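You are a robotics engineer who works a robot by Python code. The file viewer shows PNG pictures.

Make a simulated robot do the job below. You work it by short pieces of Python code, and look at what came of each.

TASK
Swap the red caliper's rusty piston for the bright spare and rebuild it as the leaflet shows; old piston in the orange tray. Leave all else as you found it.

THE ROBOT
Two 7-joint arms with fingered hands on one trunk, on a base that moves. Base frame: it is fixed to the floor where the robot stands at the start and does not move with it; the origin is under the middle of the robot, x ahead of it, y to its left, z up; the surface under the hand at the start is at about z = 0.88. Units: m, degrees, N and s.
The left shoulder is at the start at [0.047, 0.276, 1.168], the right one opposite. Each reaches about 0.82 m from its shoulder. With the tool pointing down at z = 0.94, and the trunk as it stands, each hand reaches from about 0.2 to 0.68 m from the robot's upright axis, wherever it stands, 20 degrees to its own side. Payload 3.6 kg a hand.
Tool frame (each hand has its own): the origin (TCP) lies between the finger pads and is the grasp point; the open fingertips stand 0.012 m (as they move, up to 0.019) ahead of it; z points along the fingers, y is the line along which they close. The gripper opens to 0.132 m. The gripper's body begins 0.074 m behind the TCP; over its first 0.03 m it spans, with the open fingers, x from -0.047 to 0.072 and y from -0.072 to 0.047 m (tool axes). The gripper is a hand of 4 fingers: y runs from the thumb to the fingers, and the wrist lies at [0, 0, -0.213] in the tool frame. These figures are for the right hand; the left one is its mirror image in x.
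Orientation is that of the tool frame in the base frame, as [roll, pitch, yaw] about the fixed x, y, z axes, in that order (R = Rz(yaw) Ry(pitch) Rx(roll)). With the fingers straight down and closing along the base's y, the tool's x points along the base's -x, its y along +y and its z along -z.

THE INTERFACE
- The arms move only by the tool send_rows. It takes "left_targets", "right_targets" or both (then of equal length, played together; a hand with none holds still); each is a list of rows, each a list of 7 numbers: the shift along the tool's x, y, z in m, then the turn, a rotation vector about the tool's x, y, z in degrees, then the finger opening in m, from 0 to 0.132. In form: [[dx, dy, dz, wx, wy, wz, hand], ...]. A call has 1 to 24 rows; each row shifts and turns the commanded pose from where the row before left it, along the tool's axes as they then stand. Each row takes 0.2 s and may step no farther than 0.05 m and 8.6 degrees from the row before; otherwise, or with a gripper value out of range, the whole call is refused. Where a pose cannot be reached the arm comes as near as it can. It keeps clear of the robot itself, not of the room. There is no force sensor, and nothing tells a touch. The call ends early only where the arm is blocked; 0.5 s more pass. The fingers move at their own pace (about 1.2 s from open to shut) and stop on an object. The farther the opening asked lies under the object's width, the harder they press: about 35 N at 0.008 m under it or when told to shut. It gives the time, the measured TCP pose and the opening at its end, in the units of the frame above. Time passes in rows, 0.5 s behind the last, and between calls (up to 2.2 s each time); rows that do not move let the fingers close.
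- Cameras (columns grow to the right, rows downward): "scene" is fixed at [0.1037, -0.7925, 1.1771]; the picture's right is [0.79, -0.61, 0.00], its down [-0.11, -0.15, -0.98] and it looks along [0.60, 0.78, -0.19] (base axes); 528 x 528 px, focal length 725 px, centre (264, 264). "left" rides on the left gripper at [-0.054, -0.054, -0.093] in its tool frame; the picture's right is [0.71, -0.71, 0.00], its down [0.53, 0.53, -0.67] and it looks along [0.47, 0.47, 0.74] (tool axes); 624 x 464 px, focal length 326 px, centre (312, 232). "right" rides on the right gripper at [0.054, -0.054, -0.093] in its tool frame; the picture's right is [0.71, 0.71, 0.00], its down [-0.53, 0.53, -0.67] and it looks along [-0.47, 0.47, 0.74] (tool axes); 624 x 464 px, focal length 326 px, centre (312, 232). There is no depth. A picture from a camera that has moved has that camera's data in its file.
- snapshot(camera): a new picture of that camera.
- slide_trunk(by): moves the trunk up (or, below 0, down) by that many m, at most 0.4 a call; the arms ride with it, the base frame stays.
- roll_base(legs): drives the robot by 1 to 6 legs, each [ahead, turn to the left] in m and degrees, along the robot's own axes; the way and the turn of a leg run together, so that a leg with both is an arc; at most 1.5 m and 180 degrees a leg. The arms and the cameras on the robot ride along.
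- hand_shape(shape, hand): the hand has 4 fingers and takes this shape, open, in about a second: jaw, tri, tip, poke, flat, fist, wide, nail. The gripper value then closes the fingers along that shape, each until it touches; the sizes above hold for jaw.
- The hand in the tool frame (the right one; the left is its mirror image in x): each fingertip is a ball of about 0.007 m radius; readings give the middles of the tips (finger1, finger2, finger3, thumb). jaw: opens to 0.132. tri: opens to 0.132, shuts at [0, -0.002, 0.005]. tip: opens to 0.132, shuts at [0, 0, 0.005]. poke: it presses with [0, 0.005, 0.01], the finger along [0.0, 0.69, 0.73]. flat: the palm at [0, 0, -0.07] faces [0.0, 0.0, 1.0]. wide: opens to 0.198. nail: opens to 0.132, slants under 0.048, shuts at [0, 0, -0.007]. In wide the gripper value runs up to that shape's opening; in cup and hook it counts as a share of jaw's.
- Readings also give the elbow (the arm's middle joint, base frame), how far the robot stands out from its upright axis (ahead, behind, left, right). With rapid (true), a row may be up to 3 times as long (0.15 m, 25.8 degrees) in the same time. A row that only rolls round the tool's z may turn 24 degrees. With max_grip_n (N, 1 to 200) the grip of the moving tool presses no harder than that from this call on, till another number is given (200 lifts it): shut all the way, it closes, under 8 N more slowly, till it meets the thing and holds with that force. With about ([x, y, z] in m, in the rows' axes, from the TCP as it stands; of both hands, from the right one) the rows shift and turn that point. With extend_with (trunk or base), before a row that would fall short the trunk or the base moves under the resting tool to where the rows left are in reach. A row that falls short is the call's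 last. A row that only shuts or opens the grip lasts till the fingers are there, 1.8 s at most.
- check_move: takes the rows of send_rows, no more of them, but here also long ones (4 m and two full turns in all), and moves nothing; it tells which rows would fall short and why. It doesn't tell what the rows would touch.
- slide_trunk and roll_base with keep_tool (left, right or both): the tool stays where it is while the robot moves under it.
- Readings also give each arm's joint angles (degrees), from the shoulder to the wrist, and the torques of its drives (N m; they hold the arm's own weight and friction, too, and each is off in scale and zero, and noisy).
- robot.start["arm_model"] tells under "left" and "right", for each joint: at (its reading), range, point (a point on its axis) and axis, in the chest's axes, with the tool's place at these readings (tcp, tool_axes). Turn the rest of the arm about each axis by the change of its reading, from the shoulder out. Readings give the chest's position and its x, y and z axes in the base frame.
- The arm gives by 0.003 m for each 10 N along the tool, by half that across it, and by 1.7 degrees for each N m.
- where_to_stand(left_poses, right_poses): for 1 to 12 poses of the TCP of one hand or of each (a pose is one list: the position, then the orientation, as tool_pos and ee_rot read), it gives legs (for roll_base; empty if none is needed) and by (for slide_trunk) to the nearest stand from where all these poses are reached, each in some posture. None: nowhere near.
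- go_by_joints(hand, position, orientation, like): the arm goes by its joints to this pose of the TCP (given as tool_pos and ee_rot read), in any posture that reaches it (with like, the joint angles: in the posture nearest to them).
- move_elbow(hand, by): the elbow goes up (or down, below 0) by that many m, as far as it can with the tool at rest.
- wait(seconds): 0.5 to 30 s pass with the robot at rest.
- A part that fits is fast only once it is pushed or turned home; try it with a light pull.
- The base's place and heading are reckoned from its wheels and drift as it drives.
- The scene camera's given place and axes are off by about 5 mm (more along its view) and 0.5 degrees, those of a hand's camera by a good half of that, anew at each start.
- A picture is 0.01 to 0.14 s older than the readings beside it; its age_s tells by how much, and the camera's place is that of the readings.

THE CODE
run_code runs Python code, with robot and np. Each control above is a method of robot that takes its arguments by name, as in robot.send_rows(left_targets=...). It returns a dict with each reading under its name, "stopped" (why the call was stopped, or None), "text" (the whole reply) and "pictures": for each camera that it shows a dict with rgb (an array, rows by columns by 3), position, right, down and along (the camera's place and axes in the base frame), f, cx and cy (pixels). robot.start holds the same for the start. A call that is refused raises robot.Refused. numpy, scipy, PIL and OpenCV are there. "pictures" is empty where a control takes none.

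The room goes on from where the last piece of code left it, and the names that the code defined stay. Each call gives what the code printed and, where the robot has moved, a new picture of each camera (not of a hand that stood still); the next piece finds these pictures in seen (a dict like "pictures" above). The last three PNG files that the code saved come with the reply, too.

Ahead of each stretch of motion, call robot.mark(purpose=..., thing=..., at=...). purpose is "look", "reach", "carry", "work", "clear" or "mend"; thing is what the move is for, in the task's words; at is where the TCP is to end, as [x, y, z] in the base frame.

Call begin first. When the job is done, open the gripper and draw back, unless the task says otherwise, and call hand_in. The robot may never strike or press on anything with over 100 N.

Request:
begin()

```text
The code runs in /workdir/runs/start0.
t: 0.0
left_tool_pos: [0.4563, 0.0261, 1.039]
left_ee_rot: [180.0, -0.1, -179.9]
left_finger_gap: 0.1317
left_shape: jaw
left_fingertips: [[-0.0732, 0.0005, 0.0047], [0.0003, 0.0738, 0.0049], [0.0727, 0.0001, 0.0048], [-0.0001, -0.0731, 0.0054]]
left_joint angles: [93.2, 26.9, -62.4, 83.8, -86.9, 101.2, -13.9]
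left_joint torques: [15.91, 3.27, 5.61, 1.62, 0.03, -0.07, 0.06]
left_elbow: [0.3575, 0.2941, 1.1968]
right_tool_pos: [0.3377, -0.3453, 1.0879]
right_ee_rot: [-180.0, 0.0, 180.0]
right_finger_gap: 0.1319
right_shape: jaw
right_fingertips: [[0.0722, 0.0003, 0.0049], [-0.0006, 0.0719, 0.005], [-0.0725, -0.001, 0.0057], [-0.0006, -0.0723, 0.0049]]
right_joint angles: [62.5, 85.1, -30.1, 124.2, 110.6, -108.4, -31.3]
right_joint torques: [9.67, 5.78, 4.68, -1.61, -0.04, 0.01, -0.02]
right_elbow: [0.1728, -0.5647, 1.2005]
trunk travel left (down, up): [-0.425, 0.251]
robot x, y, heading: [-0.0002, -0.0022, -0.0]
stands out: [0.536, 0.254, 0.361, 0.63]
chest position: [0.0063, -0.0004, 1.1479]
chest axes: [[0.9996, 0.0, -0.0295], [0.0, 1.0, 0.0], [0.0295, 0.0, 0.9996]]
at 0 s; pictures: scene, right, left
```

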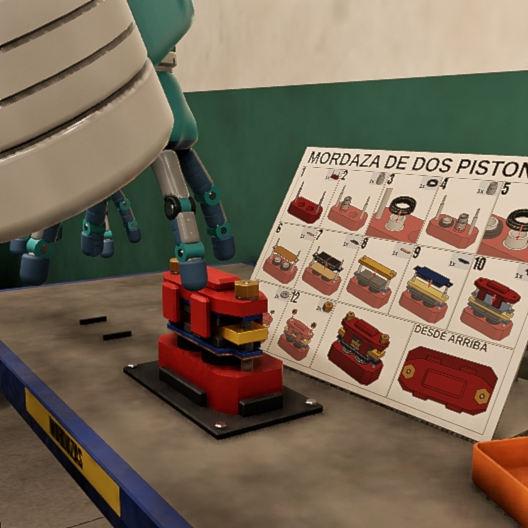

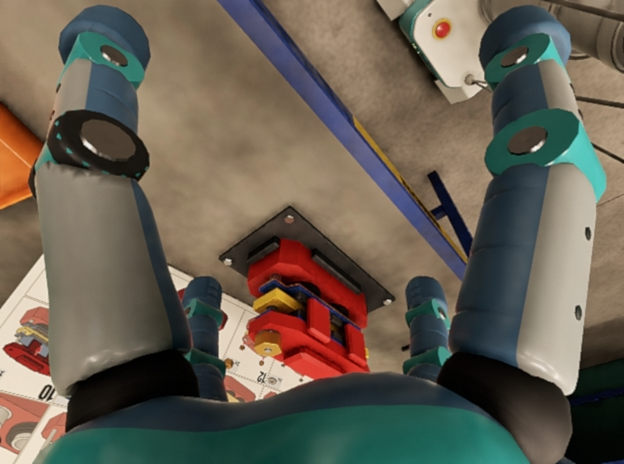

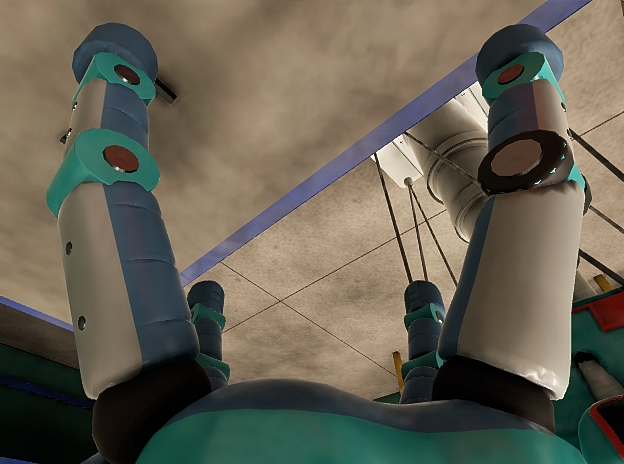

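```python
from PIL import Image
import os
print(os.getcwd())
print(robot.start.keys())
print(robot.start['text'])
print(robot.start['arm_model'])
P=robot.start['pictures']
for k,v in P.items():
    print(k,{a:b for a,b in v.items() if a!='rgb'})
def crop(p,box,s,name):
    im=Image.fromarray(p['rgb'] if isinstance(p,dict) else p).crop(box)
    im=im.resize((int(im.width*s),int(im.height*s)),Image.LANCZOS); im.save(name)
crop(P['scene'],(240,130,528,450),4,'a.png')
crop(P['scene'],(100,230,340,450),4.5,'b.png')
```

```text
/workdir/runs/start0
dict_keys(['stopped', 'text', 't', 'left_tool_pos', 'left_ee_rot', 'left_finger_gap', 'left_shape', 'left_fingertips', 'left_joint angles', 'left_joint torques', 'left_elbow', 'right_tool_pos', 'right_ee_rot', 'right_finger_gap', 'right_shape', 'right_fingertips', 'right_joint angles', 'right_joint torques', 'right_elbow', 'trunk travel left (down, up)', 'robot x, y, heading', 'stands out', 'chest position', 'chest axes', 'pictures', 'arm_model'])
t: 0.0
left_tool_pos: [0.4563, 0.0261, 1.039]
left_ee_rot: [180.0, -0.1, -179.9]
left_finger_gap: 0.1317
left_shape: jaw
left_fingertips: [[-0.0732, 0.0005, 0.0047], [0.0003, 0.0738, 0.0049], [0.0727, 0.0001, 0.0048], [-0.0001, -0.0731, 0.0054]]
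left_joint angles: [93.2, 26.9, -62.4, 83.8, -86.9, 101.2, -13.9]
left_joint torques: [15.91, 3.27, 5.61, 1.62, 0.03, -0.07, 0.06]
left_elbow: [0.3575, 0.2941, 1.1968]
right_tool_pos: [0.3377, -0.3453, 1.0879]
right_ee_rot: [-180.0, 0.0, 180.0]
right_finger_gap: 0.1319
right_shape: jaw
right_fingertips: [[0.0722, 0.0003, 0.0049], [-0.0006, 0.0719, 0.005], [-0.0725, -0.001, 0.0057], [-0.0006, -0.0723, 0.0049]]
right_joint angles: [62.5, 85.1, -30.1, 124.2, 110.6, -108.4, -31.3]
right_joint torques: [9.67, 5.78, 4.68, -1.61, -0.04, 0.01, -0.02]
right_elbow: [0.1728, -0.5647, 1.2005]
trunk travel left (down, up): [-0.425, 0.251]
robot x, y, heading: [-0.0002, -0.0022, -0.0]
stands out: [0.536, 0.254, 0.361, 0.63]
chest position: [0.0063, -0.0004, 1.1479]
chest axes: [[0.9996, 0.0, -0.0295], [0.0, 1.0, 0.0], [0.0295, 0.0, 0.9996]]
{'left': {'at': [93.16, 26.93, -62.42, 83.77, -86.9, 101.23, -13.9], 'range': [[-66.0, 170.0], [-23.0, 147.0], [-147.0, 147.0], [2.0, 144.0], [-164.0, 164.0], [-115.0, 115.0], [-172.0, 172.0]], 'point': [[0.0189, 0.2146, 0.0015], [0.039, 0.2764, 0.0218], [0.1311, 0.29, 0.0314], [0.3496, 0.2934, 0.0594], [0.399, 0.213, 0.0804], [0.444, 0.0266, 0.1199], [0.4456, 0.0266, 0.0649]], 'axis': [[0.0003, -0.9554, -0.2955], [-0.056, -0.295, 0.9538], [-0.984, -0.1456, -0.1028], [0.128, -0.1757, -0.9761], [-0.2301, 0.9521, -0.2016], [0.9702, 0.2405, 0.0285], [-0.0294, 0.0, 0.9996]], 'slides': [False, False, False, False, False, False, False], 'tcp': [0.4503, 0.0265, -0.0929], 'tool_axes': [[-0.9996, -0.0003, -0.0294], [-0.0003, 1.0, 0.0], [0.0294, 0.0, -0.9996]]}, 'right': {'at': [62.47, 85.11, -30.13, 124.2, 110.58, -108.36, -31.35], 'range': [[-66.0, 170.0], [-23.0, 147.0], [-147.0, 147.0], [2.0, 144.0], [-164.0, 164.0], [-115.0, 115.0], [-172.0, 172.0]], 'point':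 [[0.0189, -0.2145, 0.0015], [0.0368, -0.2794, 0.0118], [0.0679, -0.367, 0.022], [0.1644, -0.5616, 0.0594], [0.2304, -0.5039, 0.1001], [0.3252, -0.3451, 0.1647], [0.3268, -0.3451, 0.1097]], 'axis': [[-0.0003, -0.9553, 0.2956], [-0.4615, -0.2621, -0.8475], [0.3332, -0.9366, 0.1082], [-0.4795, -0.0695, 0.8748], [0.4842, 0.8104, 0.3298], [0.8537, -0.5201, 0.0247], [0.0293, 0.0006, -0.9996]], 'slides': [False, False, False, False, False, False, False], 'tcp': [0.3314, -0.345, -0.0481], 'tool_axes': [[-0.9996, -0.0001, -0.0293], [-0.0002, 1.0, 0.0005], [0.0293, 0.0006, -0.9996]]}}
scene {'position': array([ 0.1037, -0.7925,  1.1771]), 'right': array([ 0.7928, -0.6095,  0.    ]), 'down': array([-0.1133, -0.1473, -0.9826]), 'along': array([ 0.5988,  0.779 , -0.1858]), 'f': 725.3, 'cx': 264.0, 'cy': 264.0, 'age_s': 0.101}
right {'position': array([ 0.2852, -0.4005,  1.1819]), 'right': array([-0.7076,  0.7066,  0.0024]), 'down': array([0.5271, 0.5255, 0.668 ]), 'along': array([ 0.4708,  0.4739, -0.7442]), 'f': 325.9, 'cx': 312.0, 'cy': 232.0, 'age_s': 0.114}
left {'position': array([ 0.5094, -0.0274,  1.1327]), 'right': array([-0.7063, -0.7079,  0.0013]), 'down': array([-0.5261,  0.5261,  0.6681]), 'along': array([-0.4737,  0.4712, -0.744 ]), 'f': 325.9, 'cx': 312.0, 'cy': 232.0, 'age_s': 0.118}
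at 0 s; pictures: a.png, b.png
```

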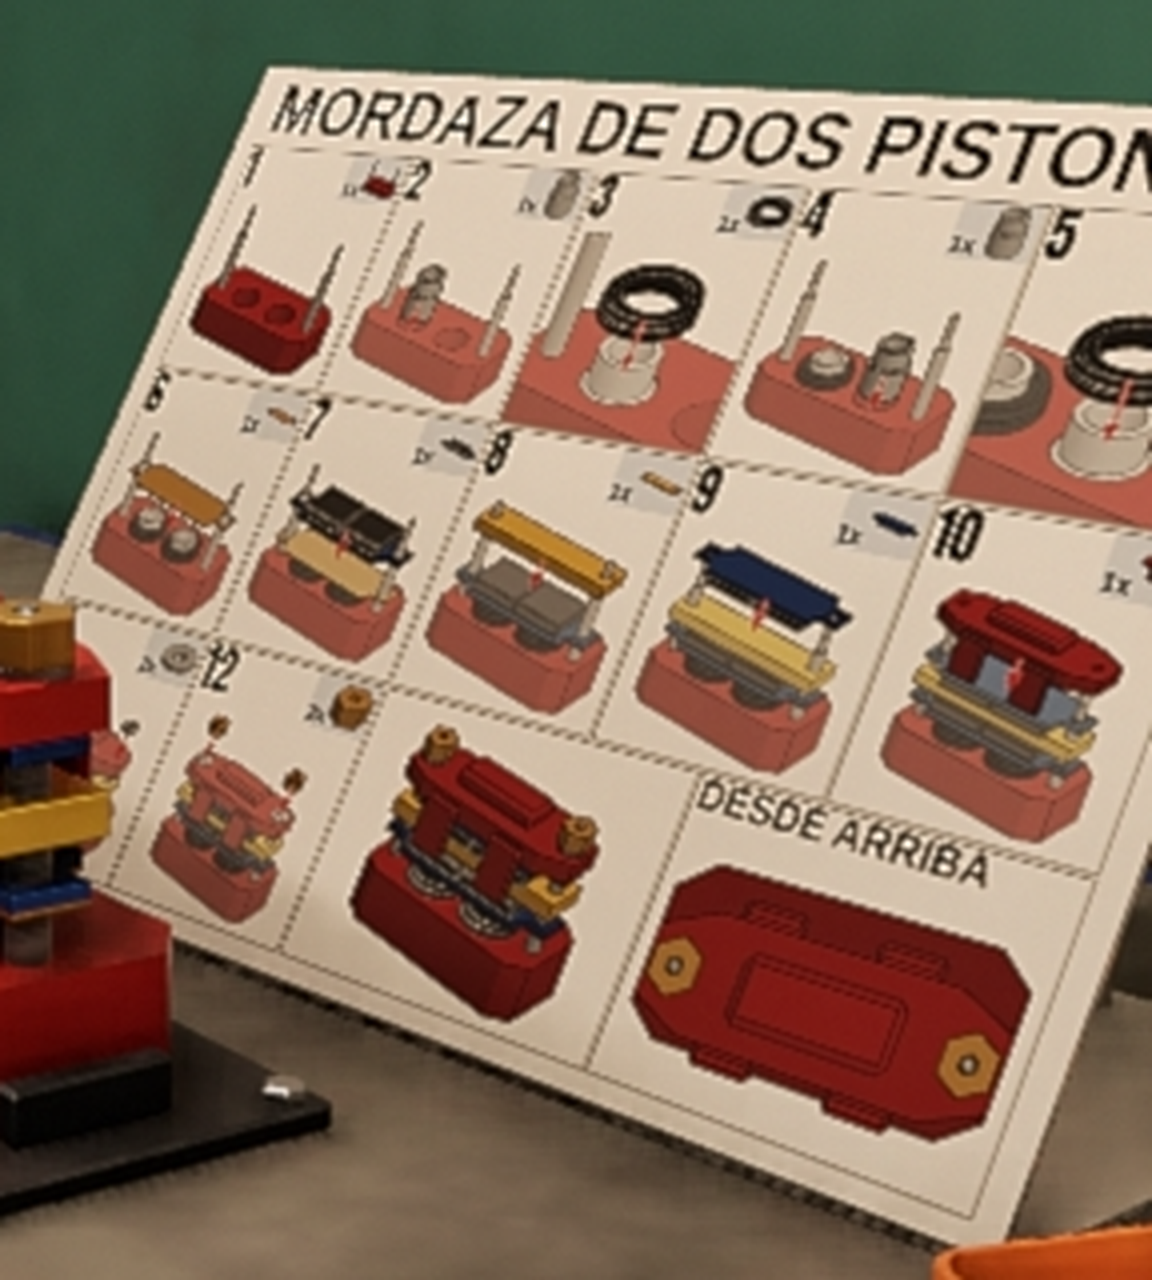

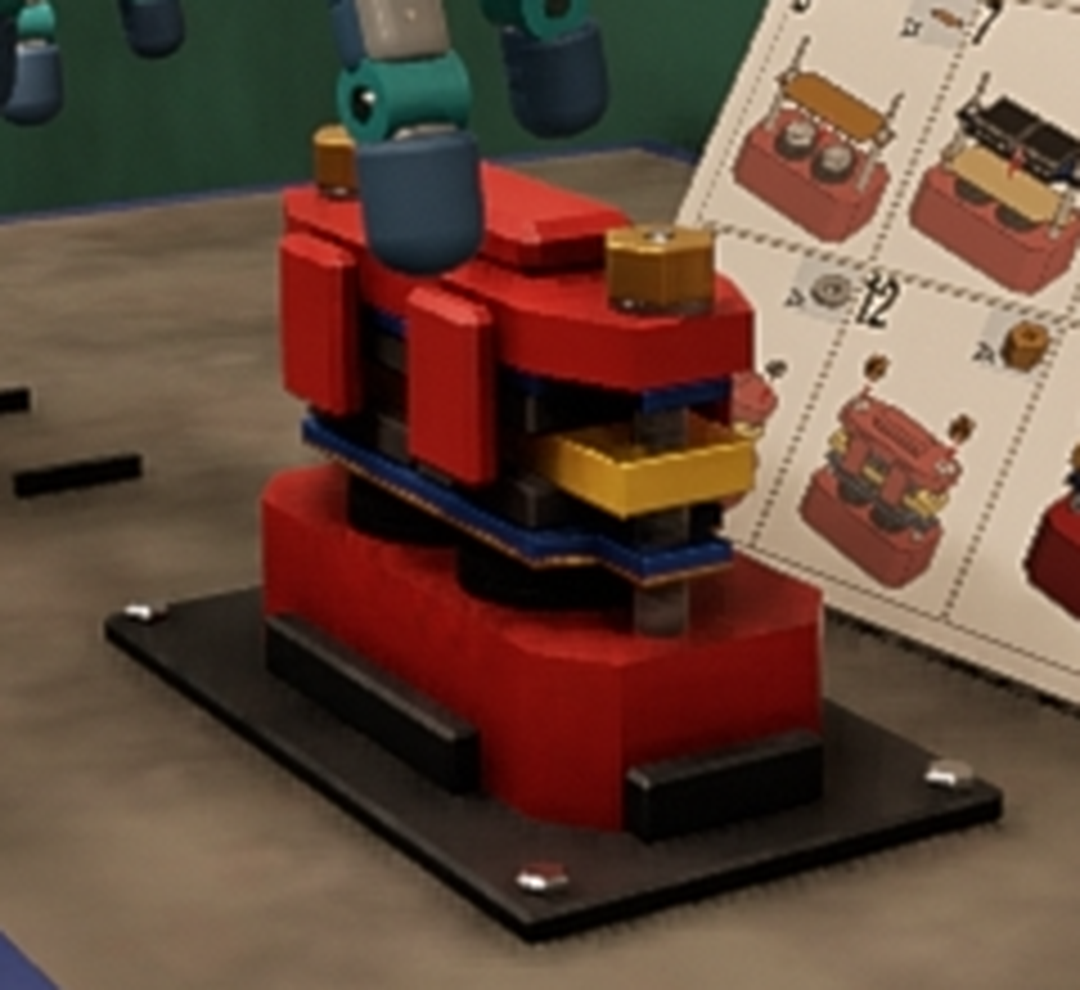

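```python
crop(P['right'],(150,170,470,420),4,'a.png')
crop(P['left'],(0,0,624,464),2,'b.png')
crop(P['right'],(0,0,624,464),2,'c.png')
def ray(p,u,v):
    d=p['along']+p['right']*(u-p['cx'])/p['f']+p['down']*(v-p['cy'])/p['f']
    return np.array(p['position']),d/np.linalg.norm(d)
def onz(p,u,v,z):
    o,d=ray(p,u,v); return o+d*(z-o[2])/d[2]
def proj(p,X):
    X=np.asarray(X,float)-p['position']
    z=X@p['along']
    return np.stack([p['cx']+p['f']*(X@p['right'])/z,p['cy']+p['f']*(X@p['down'])/z],-1)
def tri(obs):
    A=np.zeros((3,3));b=np.zeros(3)
    for p,u,v in obs:
        o,d=ray(p,u,v);M=np.eye(3)-np.outer(d,d);A+=M;b+=M@o
    X=np.linalg.solve(A,b)
    return X,[np.round(proj(p,X)-[u,v],1) for p,u,v in obs]
S=P['scene'];R=P['right']
for uv in [(218,438),(322,411),(123,371),(93,321),(117,336),(473,480),(490,440),(0,350),(140,500)]:
    print(uv,onz(S,*uv,0.88))
print(tri([(S,221,425),(R,289,218)]))
print(tri([(S,311,402),(R,228,262)]))
print(tri([(S,132,366),(R,387,301)]))
print(tri([(S,246,282),(R,267,350)]))
```

```text
(218, 438) [ 0.47114929 -0.2411069   0.88      ]
(322, 411) [ 0.59705632 -0.25193203  0.88      ]
(123, 371) [ 0.48811336 -0.00586006  0.88      ]
(93, 321) [0.5588957  0.23667541 0.88      ]
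(117, 336) [0.55129955 0.13852136 0.88      ]
(473, 480) [ 0.59646489 -0.44505254  0.88      ]
(490, 440) [ 0.67679773 -0.40498672  0.88      ]
(0, 350) [0.39538317 0.17394191 0.88      ]
(140, 500) [ 0.35429632 -0.30160091  0.88      ]
(array([ 0.46705949, -0.25342482,  0.89887907]), [array([ 0.4, -0.2]), array([ 0.3, -0.2])])
(array([ 0.57575495, -0.25911942,  0.89796117]), [array([ 0.5, -0.5]), array([ 0.5, -0.3])])
(array([ 0.47967115, -0.05077544,  0.90057893]), [array([ 1.2, -0.2]), array([ 1. , -0.3])])
(array([ 0.5172262 , -0.22655026,  1.027195  ]), [array([ 0.7, -0.7]), array([ 0.8, -0.8])])
at 0 s; pictures: a.png, b.png, c.png
```

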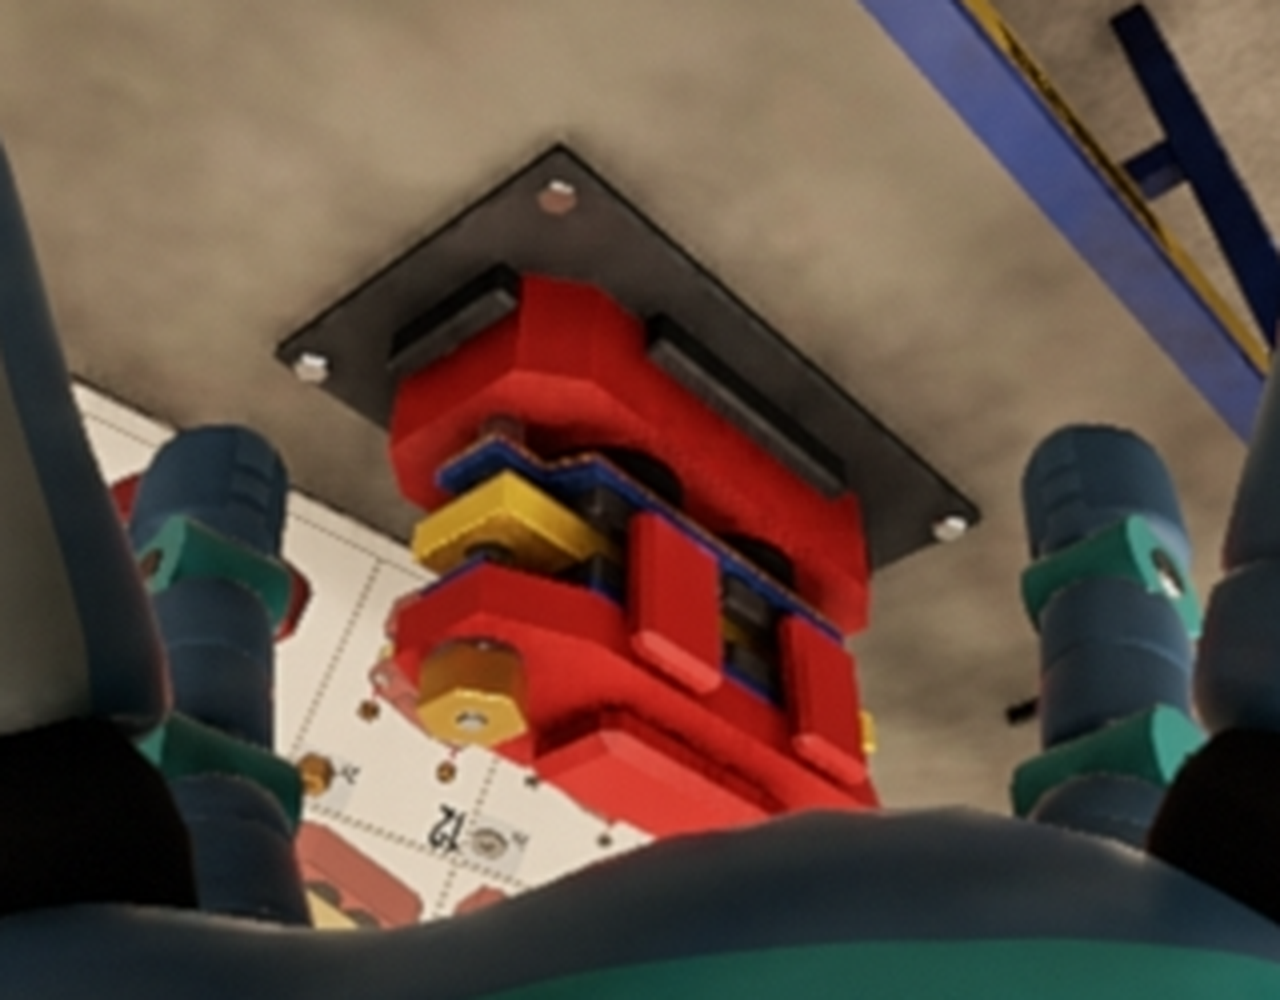

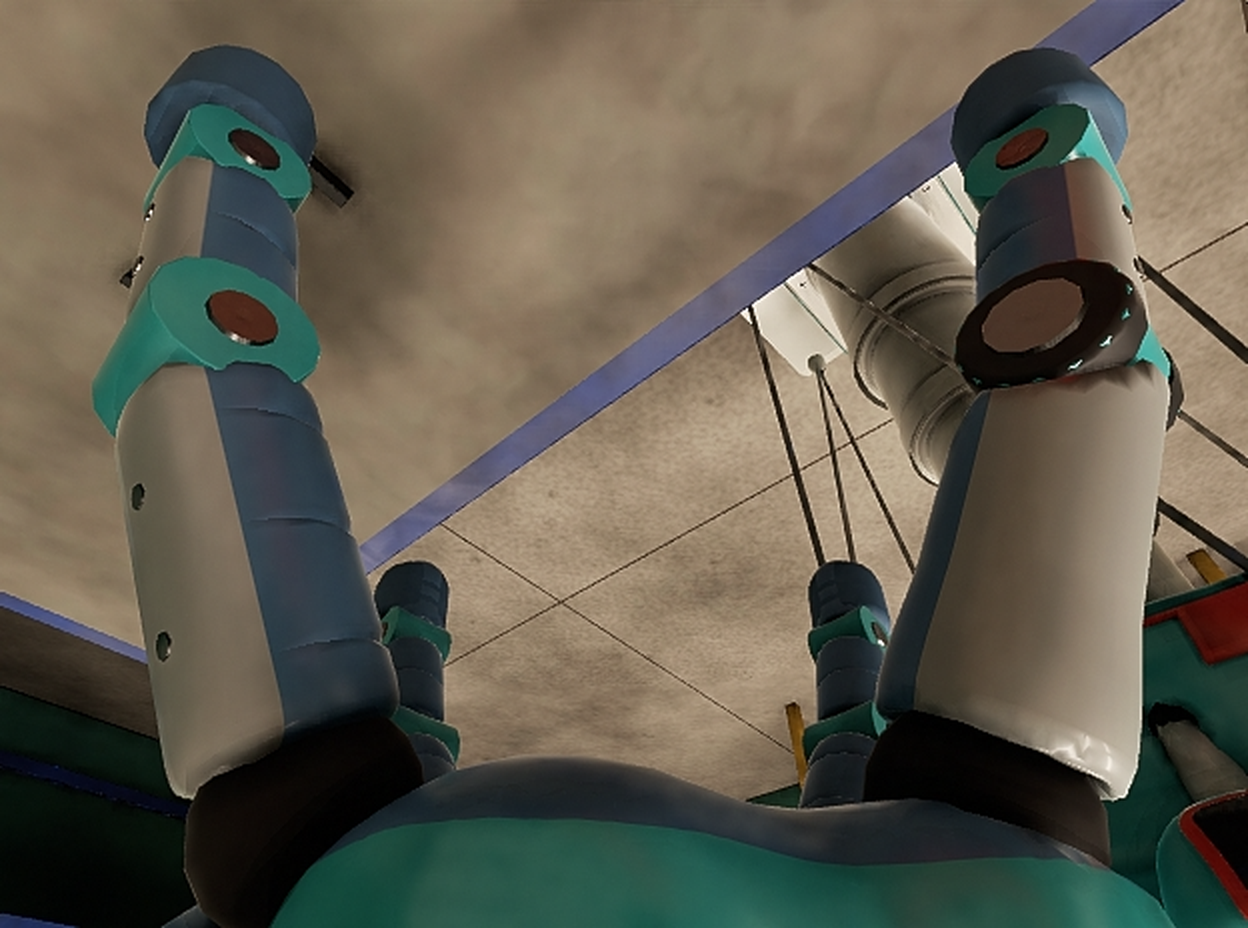

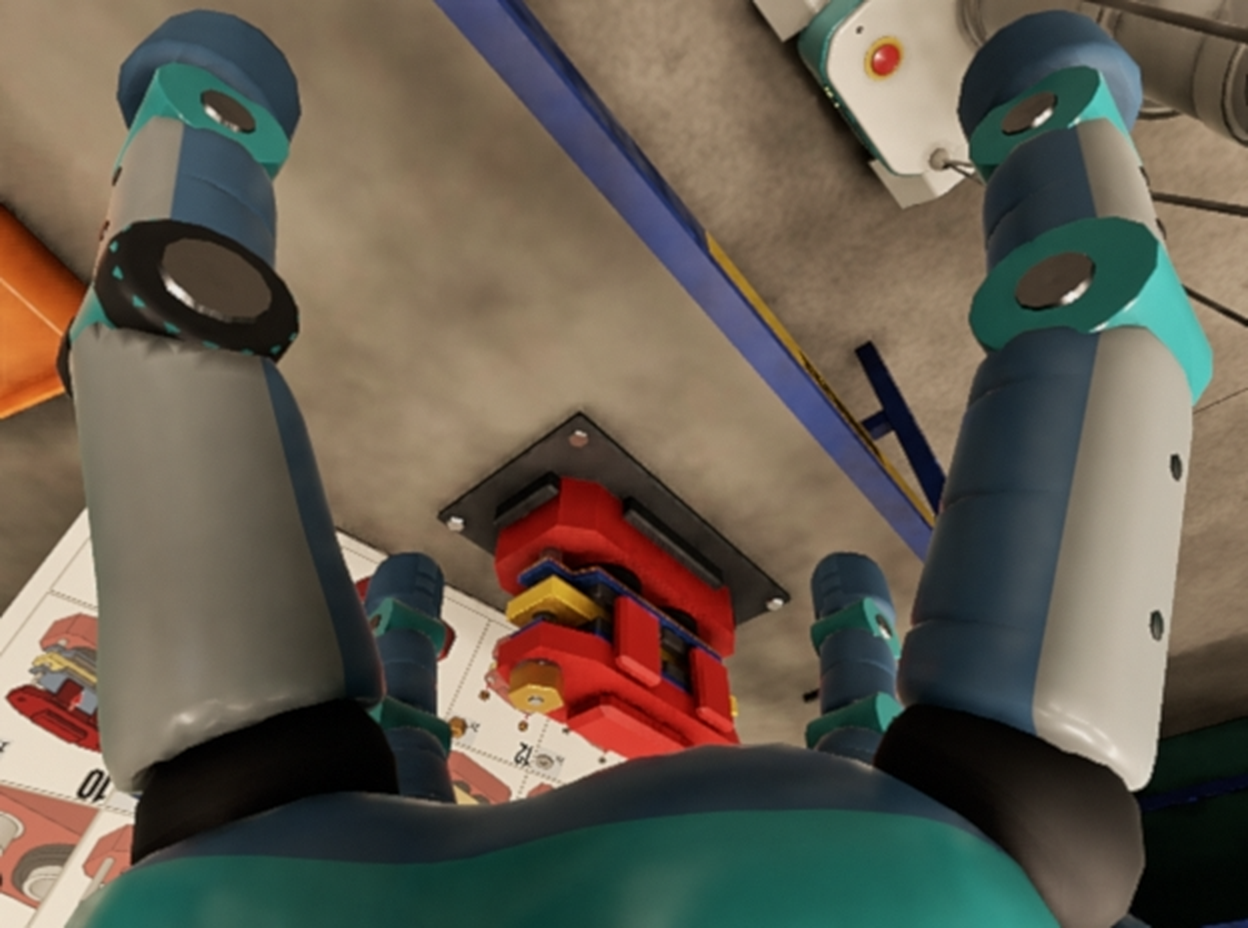

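```python
from scipy.spatial.transform import Rotation as Rot, Slerp
import cv2, pickle
D0=np.diag([-1.,1,-1])
def Rd(yaw): return Rot.from_euler('z',yaw,degrees=True).as_matrix()@D0
def Rof(r,h): return Rot.from_euler('xyz',r[h+'_ee_rot'],degrees=True).as_matrix()
last=robot.start
cmd={h:dict(p=np.array(last[h+'_tool_pos'],float),R=Rd(0),g=0.132) for h in('left','right')}
LOG=[]
def yaw_of(R):
    M=R@D0; return np.degrees(np.arctan2(M[1,0],M[0,0]))
def show(r,h='right'):
    p=np.array(r[h+'_tool_pos']);R=Rof(r,h)
    e=Rot.from_matrix(R@cmd[h]['R'].T).as_rotvec(degrees=True)
    print('t',r['t'],'stop',r['stopped'],'| pos',p,'yaw %.1f'%yaw_of(R),'err mm',np.round((p-cmd[h]['p'])*1000,1),'rot',np.round(e,2),'gap',r[h+'_finger_gap'])
    print('   q',r[h+'_joint angles'],'tau',r[h+'_joint torques'])
def rows_from(h,poses):
    p,R=cmd[h]['p'].copy(),cmd[h]['R'].copy();rows=[]
    for (q,Q,g) in poses:
        d=R.T@(q-p);w=Rot.from_matrix(R.T@Q).as_rotvec(degrees=True)
        d[np.abs(d)<1e-9]=0;w[np.abs(w)<1e-7]=0
        rows.append([*map(float,d),*map(float,w),float(g)]);p,R=q,Q
    return rows
def play(h,poses,**kw):
    global last
    r=None
    for i in range(0,len(poses),24):
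        ch=poses[i:i+24]
        r=robot.send_rows(**{h+'_targets':rows_from(h,ch)},**kw)
        cmd[h]=dict(p=np.array(ch[-1][0],float),R=ch[-1][1],g=ch[-1][2])
        last=r;LOG.append(r)
        if r['stopped']:
            print('STOPPED',r['text']);break
    show(r,h)
    return r
def seg(p0,y0,g0,p1,y1,g1,vmax=0.04,wmax=8.4,n=None):
    p0=np.array(p0,float);p1=np.array(p1,float)
    if n is None: n=max(1,int(np.ceil(max(np.linalg.norm(p1-p0)/vmax,abs(y1-y0)/wmax)-1e-9)))
    return [(p0+(p1-p0)*k/n,Rd(y0+(y1-y0)*k/n),g0+(g1-g0)*k/n) for k in range(1,n+1)]
robot.mark(purpose='reach',thing='near nut of the caliper',at=[0.41,-0.31,1.14])
r=play('right',seg(cmd['right']['p'],0,0.132,[0.41,-0.31,1.14],-80,0.132))
print(r['text'])
```

```text
t 3.3 stop None | pos [ 0.4079 -0.3095  1.1416] yaw -79.7 err mm [-2.1  0.5  1.6] rot [-0.05  0.3   0.3 ] gap 0.1319
   q [94.0, 77.5, -61.1, 106.4, 112.5, -105.8, 43.9] tau [12.43, 2.76, 5.25, -1.17, 0.06, -0.03, 0.02]
t: 3.3
left_tool_pos: [0.4555, 0.025, 1.0396]
left_ee_rot: [180.0, -0.1, -179.9]
left_finger_gap: 0.1317
left_shape: jaw
left_fingertips: [[-0.0732, 0.0005, 0.0047], [0.0003, 0.0738, 0.0049], [0.0727, 0.0001, 0.0048], [-0.0001, -0.0731, 0.0054]]
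left_joint angles: [92.9, 26.8, -62.6, 83.7, -87.1, 101.0, -14.0]
left_joint torques: [15.84, 3.29, 5.38, 1.35, -0.03, -0.11, 0.07]
left_elbow: [0.3595, 0.2953, 1.1975]
right_tool_pos: [0.4079, -0.3095, 1.1416]
right_ee_rot: [-179.7, 0.0, 100.3]
right_finger_gap: 0.1319
right_shape: jaw
right_fingertips: [[0.0722, 0.0003, 0.0049], [-0.0006, 0.0719, 0.005], [-0.0725, -0.001, 0.0057], [-0.0006, -0.0723, 0.0049]]
right_joint angles: [94.0, 77.5, -61.1, 106.4, 112.5, -105.8, 43.9]
right_joint torques: [12.43, 2.76, 5.25, -1.17, 0.06, -0.03, 0.02]
right_elbow: [0.2245, -0.5133, 1.2702]
right joints allow a turn about the tool's z of: [130.0, -220.0]
trunk travel left (down, up): [-0.425, 0.251]
robot x, y, heading: [-0.0002, -0.0022, -0.0]
stands out: [0.536, 0.254, 0.361, 0.582]
chest position: [0.0068, -0.0001, 1.1506]
chest axes: [[0.9996, 0.0, -0.0288], [0.0, 1.0, 0.0], [0.0288, 0.0, 0.9996]]
at 3 s; pictures: scene, right
```

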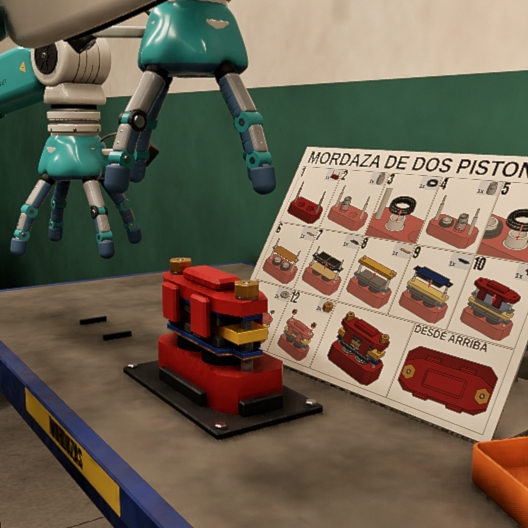

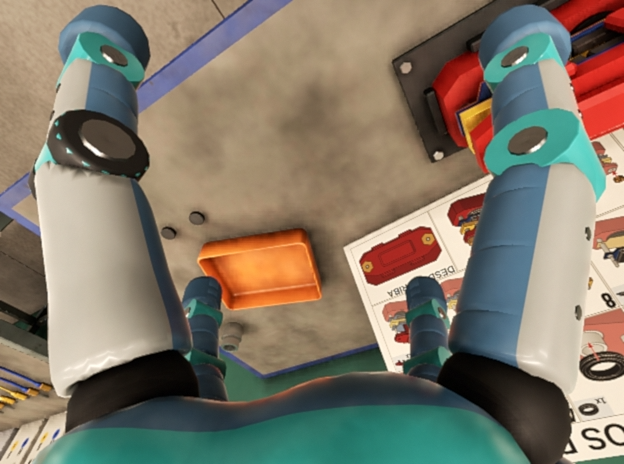

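```python
V1=dict(seen)
R1=V1['right'];S1=V1['scene']
crop(R1,(140,180,340,380),5,'a.png')
crop(S1,(140,240,320,430),6,'b.png')
print(tri([(S1,221,425),(R,289,218),(R1,406,67)]))
print(tri([(S1,311,402),(R,228,262),(R1,437,156)]))
for uv in [(197,218),(169,233),(232,332),(203,245),(305,230),(321,298),(230,309),(343,247),(263,377),(150,105),(280,5)]:
    print(uv,onz(R1,*uv,0.885))
```

```text
(array([ 0.47142569, -0.24614274,  0.89311694]), [array([-0.1,  1.9]), array([2.7, 2.2]), array([-2.4,  3.1])])
(array([ 0.57974062, -0.254651  ,  0.8943256 ]), [array([0.5, 0.7]), array([2.1, 0.7]), array([-1.3,  1.5])])
(197, 218) [ 0.48881424 -0.56033919  0.885     ]
(169, 233) [ 0.48514509 -0.61506299  0.885     ]
(232, 332) [ 0.72977298 -0.72610775  0.885     ]
(203, 245) [ 0.52980691 -0.5926961   0.885     ]
(305, 230) [ 0.59182207 -0.44981291  0.885     ]
(321, 298) [ 0.73759973 -0.51919569  0.885     ]
(230, 309) [ 0.67099115 -0.67443502  0.885     ]
(343, 247) [ 0.65184593 -0.42260556  0.885     ]
(263, 377) [ 0.91708615 -0.80501265  0.885     ]
(150, 105) [ 0.35286839 -0.48278855  0.885     ]
(280, 5) [ 0.36247785 -0.31356715  0.885     ]
at 3 s; pictures: a.png, b.png
```

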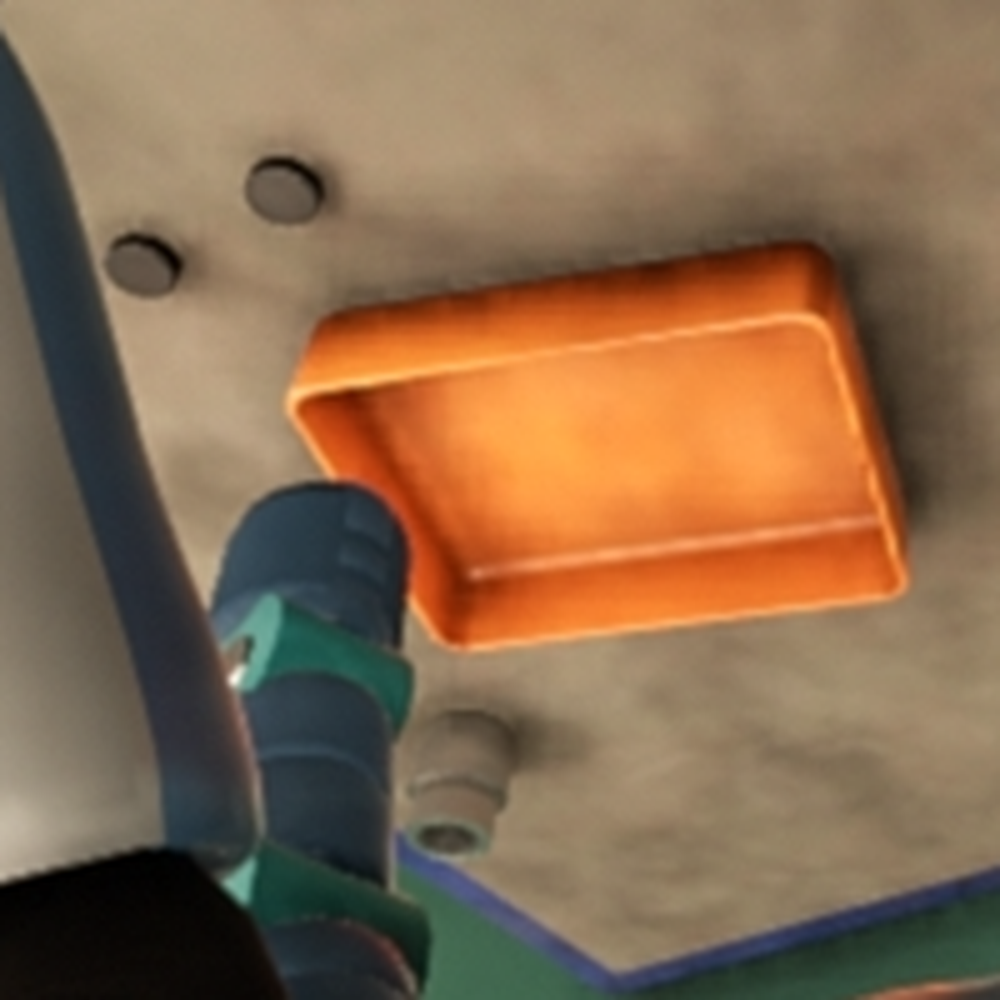

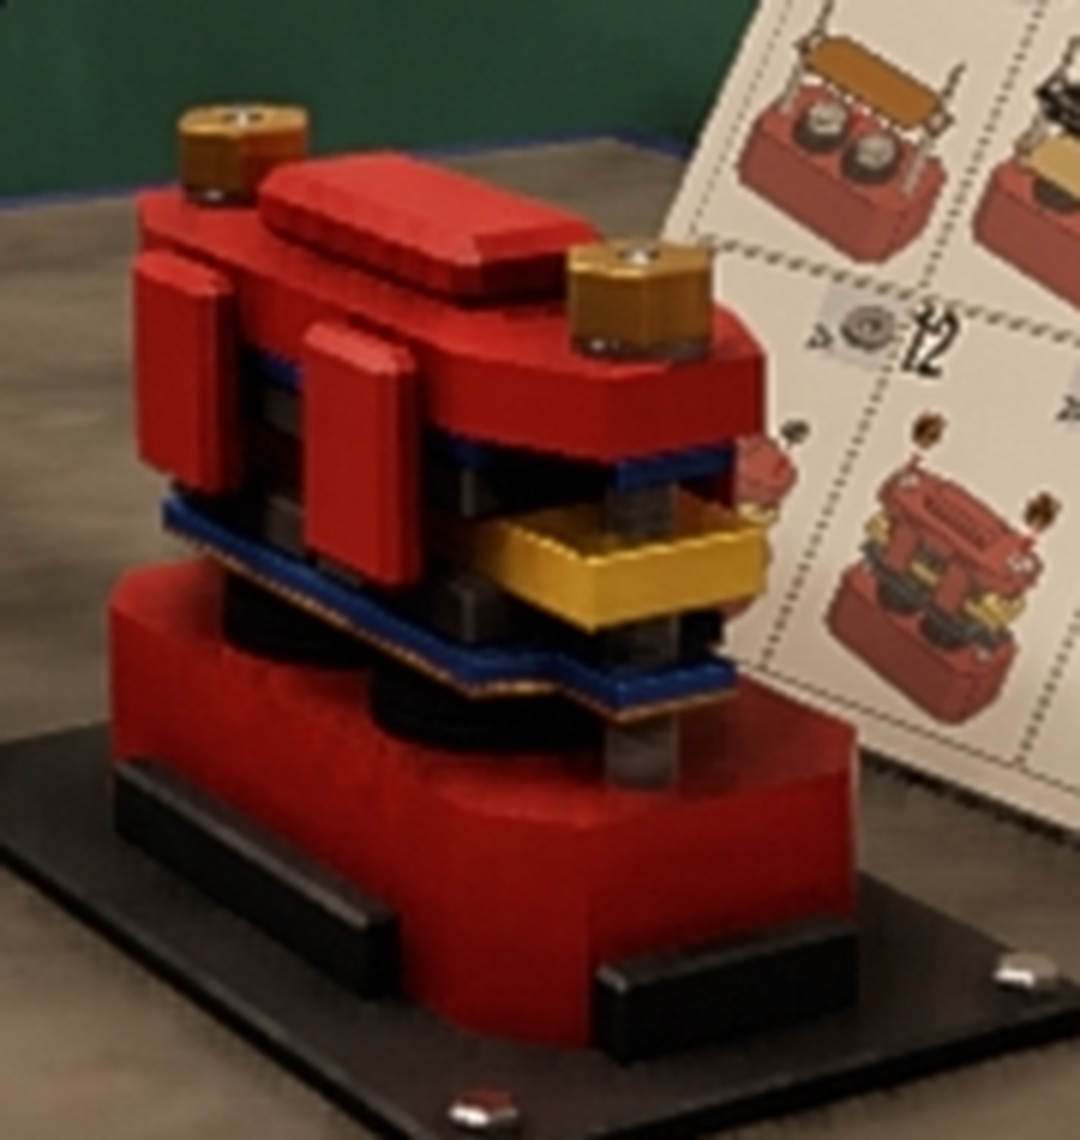

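```python
def eul(R): return list(map(float,Rot.from_matrix(R).as_euler('xyz',degrees=True)))
def pose(p,yaw): return [*map(float,p),*eul(Rd(yaw))]
def w(**k):
    try:
        r=robot.where_to_stand(**k);print(r['text'])
    except Exception as e: print('E',e)
w(right_poses=[pose([0.72,-0.72,0.93],-40)])
w(right_poses=[pose([0.72,-0.72,0.93],-40),pose([0.72,-0.72,1.0],-40),pose([0.52,-0.12,0.95],0),pose([0.525,-0.08,1.07],0)])
w(right_poses=[pose([0.525,-0.08,1.07],0),pose([0.485,-0.615,0.9],0)])
w(right_poses=[pose([0.525,-0.08,1.07],0),pose([0.555,0.19,0.9],0)])
w(left_poses=[pose([0.52,-0.155,1.07],0),pose([0.555,0.19,0.9],0)])
w(left_poses=[pose([0.525,-0.08,1.07],0),pose([0.555,0.19,0.9],0)])
def chk(h,poses):
    r=robot.check_move(**{h+'_targets':rows_from(h,poses)});print(r['text']);return r
chk('right',[(np.array([0.72,-0.72,0.95]),Rd(-60),0.1)])
chk('left',[(np.array([0.52,-0.155,1.07]),Rd(0),0.1)])
chk('left',[(np.array([0.525,-0.08,1.07]),Rd(0),0.1)])
print(onz(S1,180,260,1.027),onz(S1,246.5,283,1.027))
```

```text
legs: [[0.0, -53.1], [0.375, 0.0], [0.0, 53.1]]
by: 0.0
legs: [[0.0, -45.0], [0.3182, 0.0], [0.0, 60.0]]
by: 0.0
legs: [[0.15, 0.0]]
by: 0.0
legs: [[0.0, 18.4], [0.2372, 0.0], [0.0, -18.4]]
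by: 0.0
legs: [[0.0, -45.0], [0.2121, 0.0], [0.0, 45.0]]
by: 0.0
legs: [[0.0, -26.6], [0.1677, 0.0], [0.0, 26.6]]
by: 0.0
right hand would fall short: row 1 (row 1: the arm is stretched; short by 0.237 m and 8.0 degrees; no clear posture reaches the last pose from here; it does with the base 0.45 m ahead and 0.0 to the left; with extend_with the robot looks for a place from which the rows are in reach)
right fingertips at the last pose, as now bent (base frame): [[0.683, -0.657, 0.946], [0.782, -0.684, 0.946], [0.755, -0.782, 0.946], [0.656, -0.756, 0.946]]
left hand would fall short: row 1 (row 1: the arm would meet the robot's body; short by 0.077 m and 0.0 degrees; no clear posture reaches the last pose from here; it does with the base 0.2 m ahead and 0.0 to the left and the trunk moved by -0.15; it does with the tool turned by [-21.0, -21.0, 0.0] degrees about the base axes; with extend_with the robot looks for a place from which the rows are in reach)
left fingertips at the last pose, as now bent (base frame): [[0.591, -0.155, 1.067], [0.518, -0.082, 1.067], [0.445, -0.155, 1.067], [0.518, -0.228, 1.067]]
left hand would fall short: row 1 (row 1: the arm would meet the robot's body; short by 0.018 m and 0.0 degrees; no clear posture reaches the last pose from here; it does with the base 0.1 m ahead and 0.0 to the left; it does with the tool turned by [-11.0, -11.0, 0.0] degrees about the base axes; with extend_with the robot looks for a place from which the rows are in reach)
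left fingertips at the last pose, as now bent (base frame): [[0.596, -0.08, 1.067], [0.523, -0.007, 1.067], [0.45, -0.08, 1.067], [0.523, -0.153, 1.067]]
[ 0.52609409 -0.08485784  1.027     ] [ 0.51290428 -0.2320578   1.027     ]
at 3 s; pictures: scene
```

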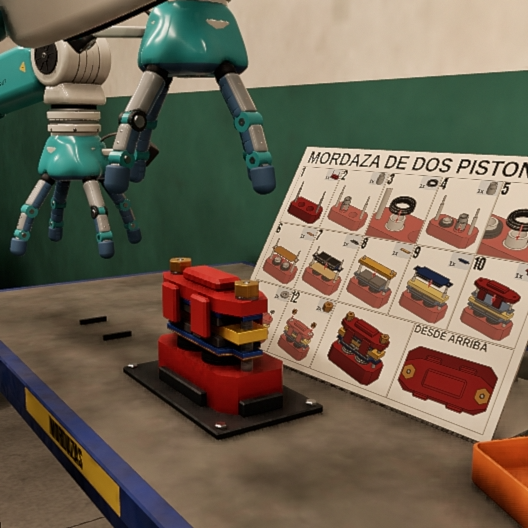

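```python
L=P['left']
def ony(p,u,v,y):
    o,d=ray(p,u,v); return o+d*(y-o[1])/d[1]
crop(P['right'],(340,0,624,300),3.5,'a.png')
crop(P['left'],(340,60,624,360),3.5,'b.png')
for uv in [(441,29),(470,80),(452,103),(400,20),(570,40),(600,55),(624,60),(590,147),(624,160)]:
    print('R',uv,ony(R,*uv,0).round(3))
print(tri([(R,470,80),(L,408,181)]))
# table edge (outer edge of blue rim top)
for p,uv in [(L,(200,280)),(L,(400,138)),(L,(580,8)),(R,(250,10)),(R,(350,130)),(R,(450,250)),(R1,(150,112)),(R1,(280,12))]:
    print(uv,onz(p,*uv,0.885).round(3))
def rel(p,st):
    c,s=np.cos(np.radians(st[2])),np.sin(np.radians(st[2]));d=np.array(p[:2])-st[:2]
    return [c*d[0]+s*d[1],-s*d[0]+c*d[1],p[2]]
T={'nutA':([0.517,-0.229,1.06],0),'nutB':([0.526,-0.083,1.06],0),'boreB':([0.523,-0.13,0.95],0),'puck1':([0.489,-0.56,0.895],-40),'puck2':([0.485,-0.615,0.895],-40),'spare':([0.72,-0.72,0.925],-40),'spareup':([0.72,-0.72,1.0],-40),'park':([0.41,-0.38,0.9],0),'parkL':([0.5,0.03,0.9],0),'bars':([0.555,0.187,0.895],0)}
for st in [(0.12,-0.18,15),(0.10,-0.2,20),(0.08,-0.22,25),(0.14,-0.14,20),(0.12,-0.12,30)]:
    out=[]
    for k,(p,y) in T.items():
        a=robot.where_to_stand(right_poses=[pose(rel(p,st),y-st[2])])
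        out.append(k+':'+('ok' if a.get('legs')==[] and abs(a.get('by'))<1e-6 else str(a.get('legs'))+str(a.get('by'))))
    print(st,out)
```

```text
R (441, 29) [0.156 0.    0.093]
R (470, 80) [0.202 0.    0.443]
R (452, 103) [0.256 0.    0.473]
R (400, 20) [ 0.207  0.    -0.28 ]
R (570, 40) [0.064 0.    0.553]
R (600, 55) [0.068 0.    0.638]
R (624, 60) [0.063 0.    0.68 ]
R (590, 147) [0.17  0.    0.791]
R (624, 160) [0.16  0.    0.837]
(array([0.17589639, 0.01823914, 0.56978324]), [array([43.1, 18.7]), array([ 14.3, -45.2])])
(200, 280) [0.391 0.276 0.885]
(400, 138) [0.374 0.007 0.885]
(580, 8) [ 0.367 -0.125  0.885]
(250, 10) [ 0.346 -0.405  0.885]
(350, 130) [ 0.355 -0.278  0.885]
(450, 250) [ 0.369 -0.063  0.885]
(150, 112) [ 0.358 -0.489  0.885]
(280, 12) [ 0.367 -0.317  0.885]
(0.12, -0.18, 15) ['nutA:ok', 'nutB:[[0.0, -90.0], [-0.075, 0.0], [0.0, 90.0]]0.0', 'boreB:ok', 'puck1:ok', 'puck2:ok', 'spare:[[0.0, -45.0], [0.1061, 0.0], [0.0, 45.0]]0.0', 'spareup:[[0.0, -45.0], [0.1061, 0.0], [0.0, 45.0]]0.0', 'park:[]0.1', 'parkL:[[0.0, 45.0], [0.1061, 0.0], [0.0, -45.0]]0.0', 'bars:[[0.0, 45.0], [0.2121, 0.0], [0.0, -45.0]]-0.1']
(0.1, -0.2, 20) ['nutA:ok', 'nutB:[[0.0, -90.0], [-0.075, 0.0], [0.0, 90.0]]0.0', 'boreB:ok', 'puck1:ok', 'puck2:ok', 'spare:[[0.0, -45.0], [0.1061, 0.0], [0.0, 45.0]]0.0', 'spareup:[[0.0, -45.0], [0.1061, 0.0], [0.0, 45.0]]0.0', 'park:[]0.1', 'parkL:[[0.075, 0.0]]-0.1', 'bars:[[0.0, 33.7], [0.2704, 0.0], [0.0, -33.7]]0.0']
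(0.08, -0.22, 25) ['nutA:ok', 'nutB:ok', 'boreB:ok', 'puck1:ok', 'puck2:ok', 'spare:[[0.0, -45.0], [0.1061, 0.0], [0.0, 45.0]]0.0', 'spareup:[[0.0, -45.0], [0.1061, 0.0], [0.0, 45.0]]0.0', 'park:[]0.1', 'parkL:[[0.0, 15.0]]0.0', 'bars:[[0.0, 14.0], [0.3092, 0.0], [0.0, -14.0]]0.0']
(0.14, -0.14, 20) ['nutA:ok', 'nutB:ok', 'boreB:ok', 'puck1:ok', 'puck2:ok', 'spare:[[0.0, -45.0], [0.1061, 0.0], [0.0, 45.0]]0.0', 'spareup:[[0.0, -45.0], [0.1061, 0.0], [0.0, 45.0]]0.0', 'park:[[-0.075, 0.0]]0.0', 'parkL:[[0.0, -90.0], [-0.075, 0.0], [0.0, 90.0]]0.0', 'bars:[[0.0, 26.6], [0.1677, 0.0], [0.0, -26.6]]0.0']
(0.12, -0.12, 30) ['nutA:ok', 'nutB:ok', 'boreB:ok', 'puck1:ok', 'puck2:ok', 'spare:[[0.0, -45.0], [0.1061, 0.0], [0.0, 45.0]]0.0', 'spareup:[[0.0, -45.0], [0.1061, 0.0], [0.0, 45.0]]0.0', 'park:[]0.2', 'parkL:ok', 'bars:[[0.0, 63.4], [0.1677, 0.0], [0.0, -63.4]]0.0']
at 3 s; pictures: scene, a.png, b.png
```

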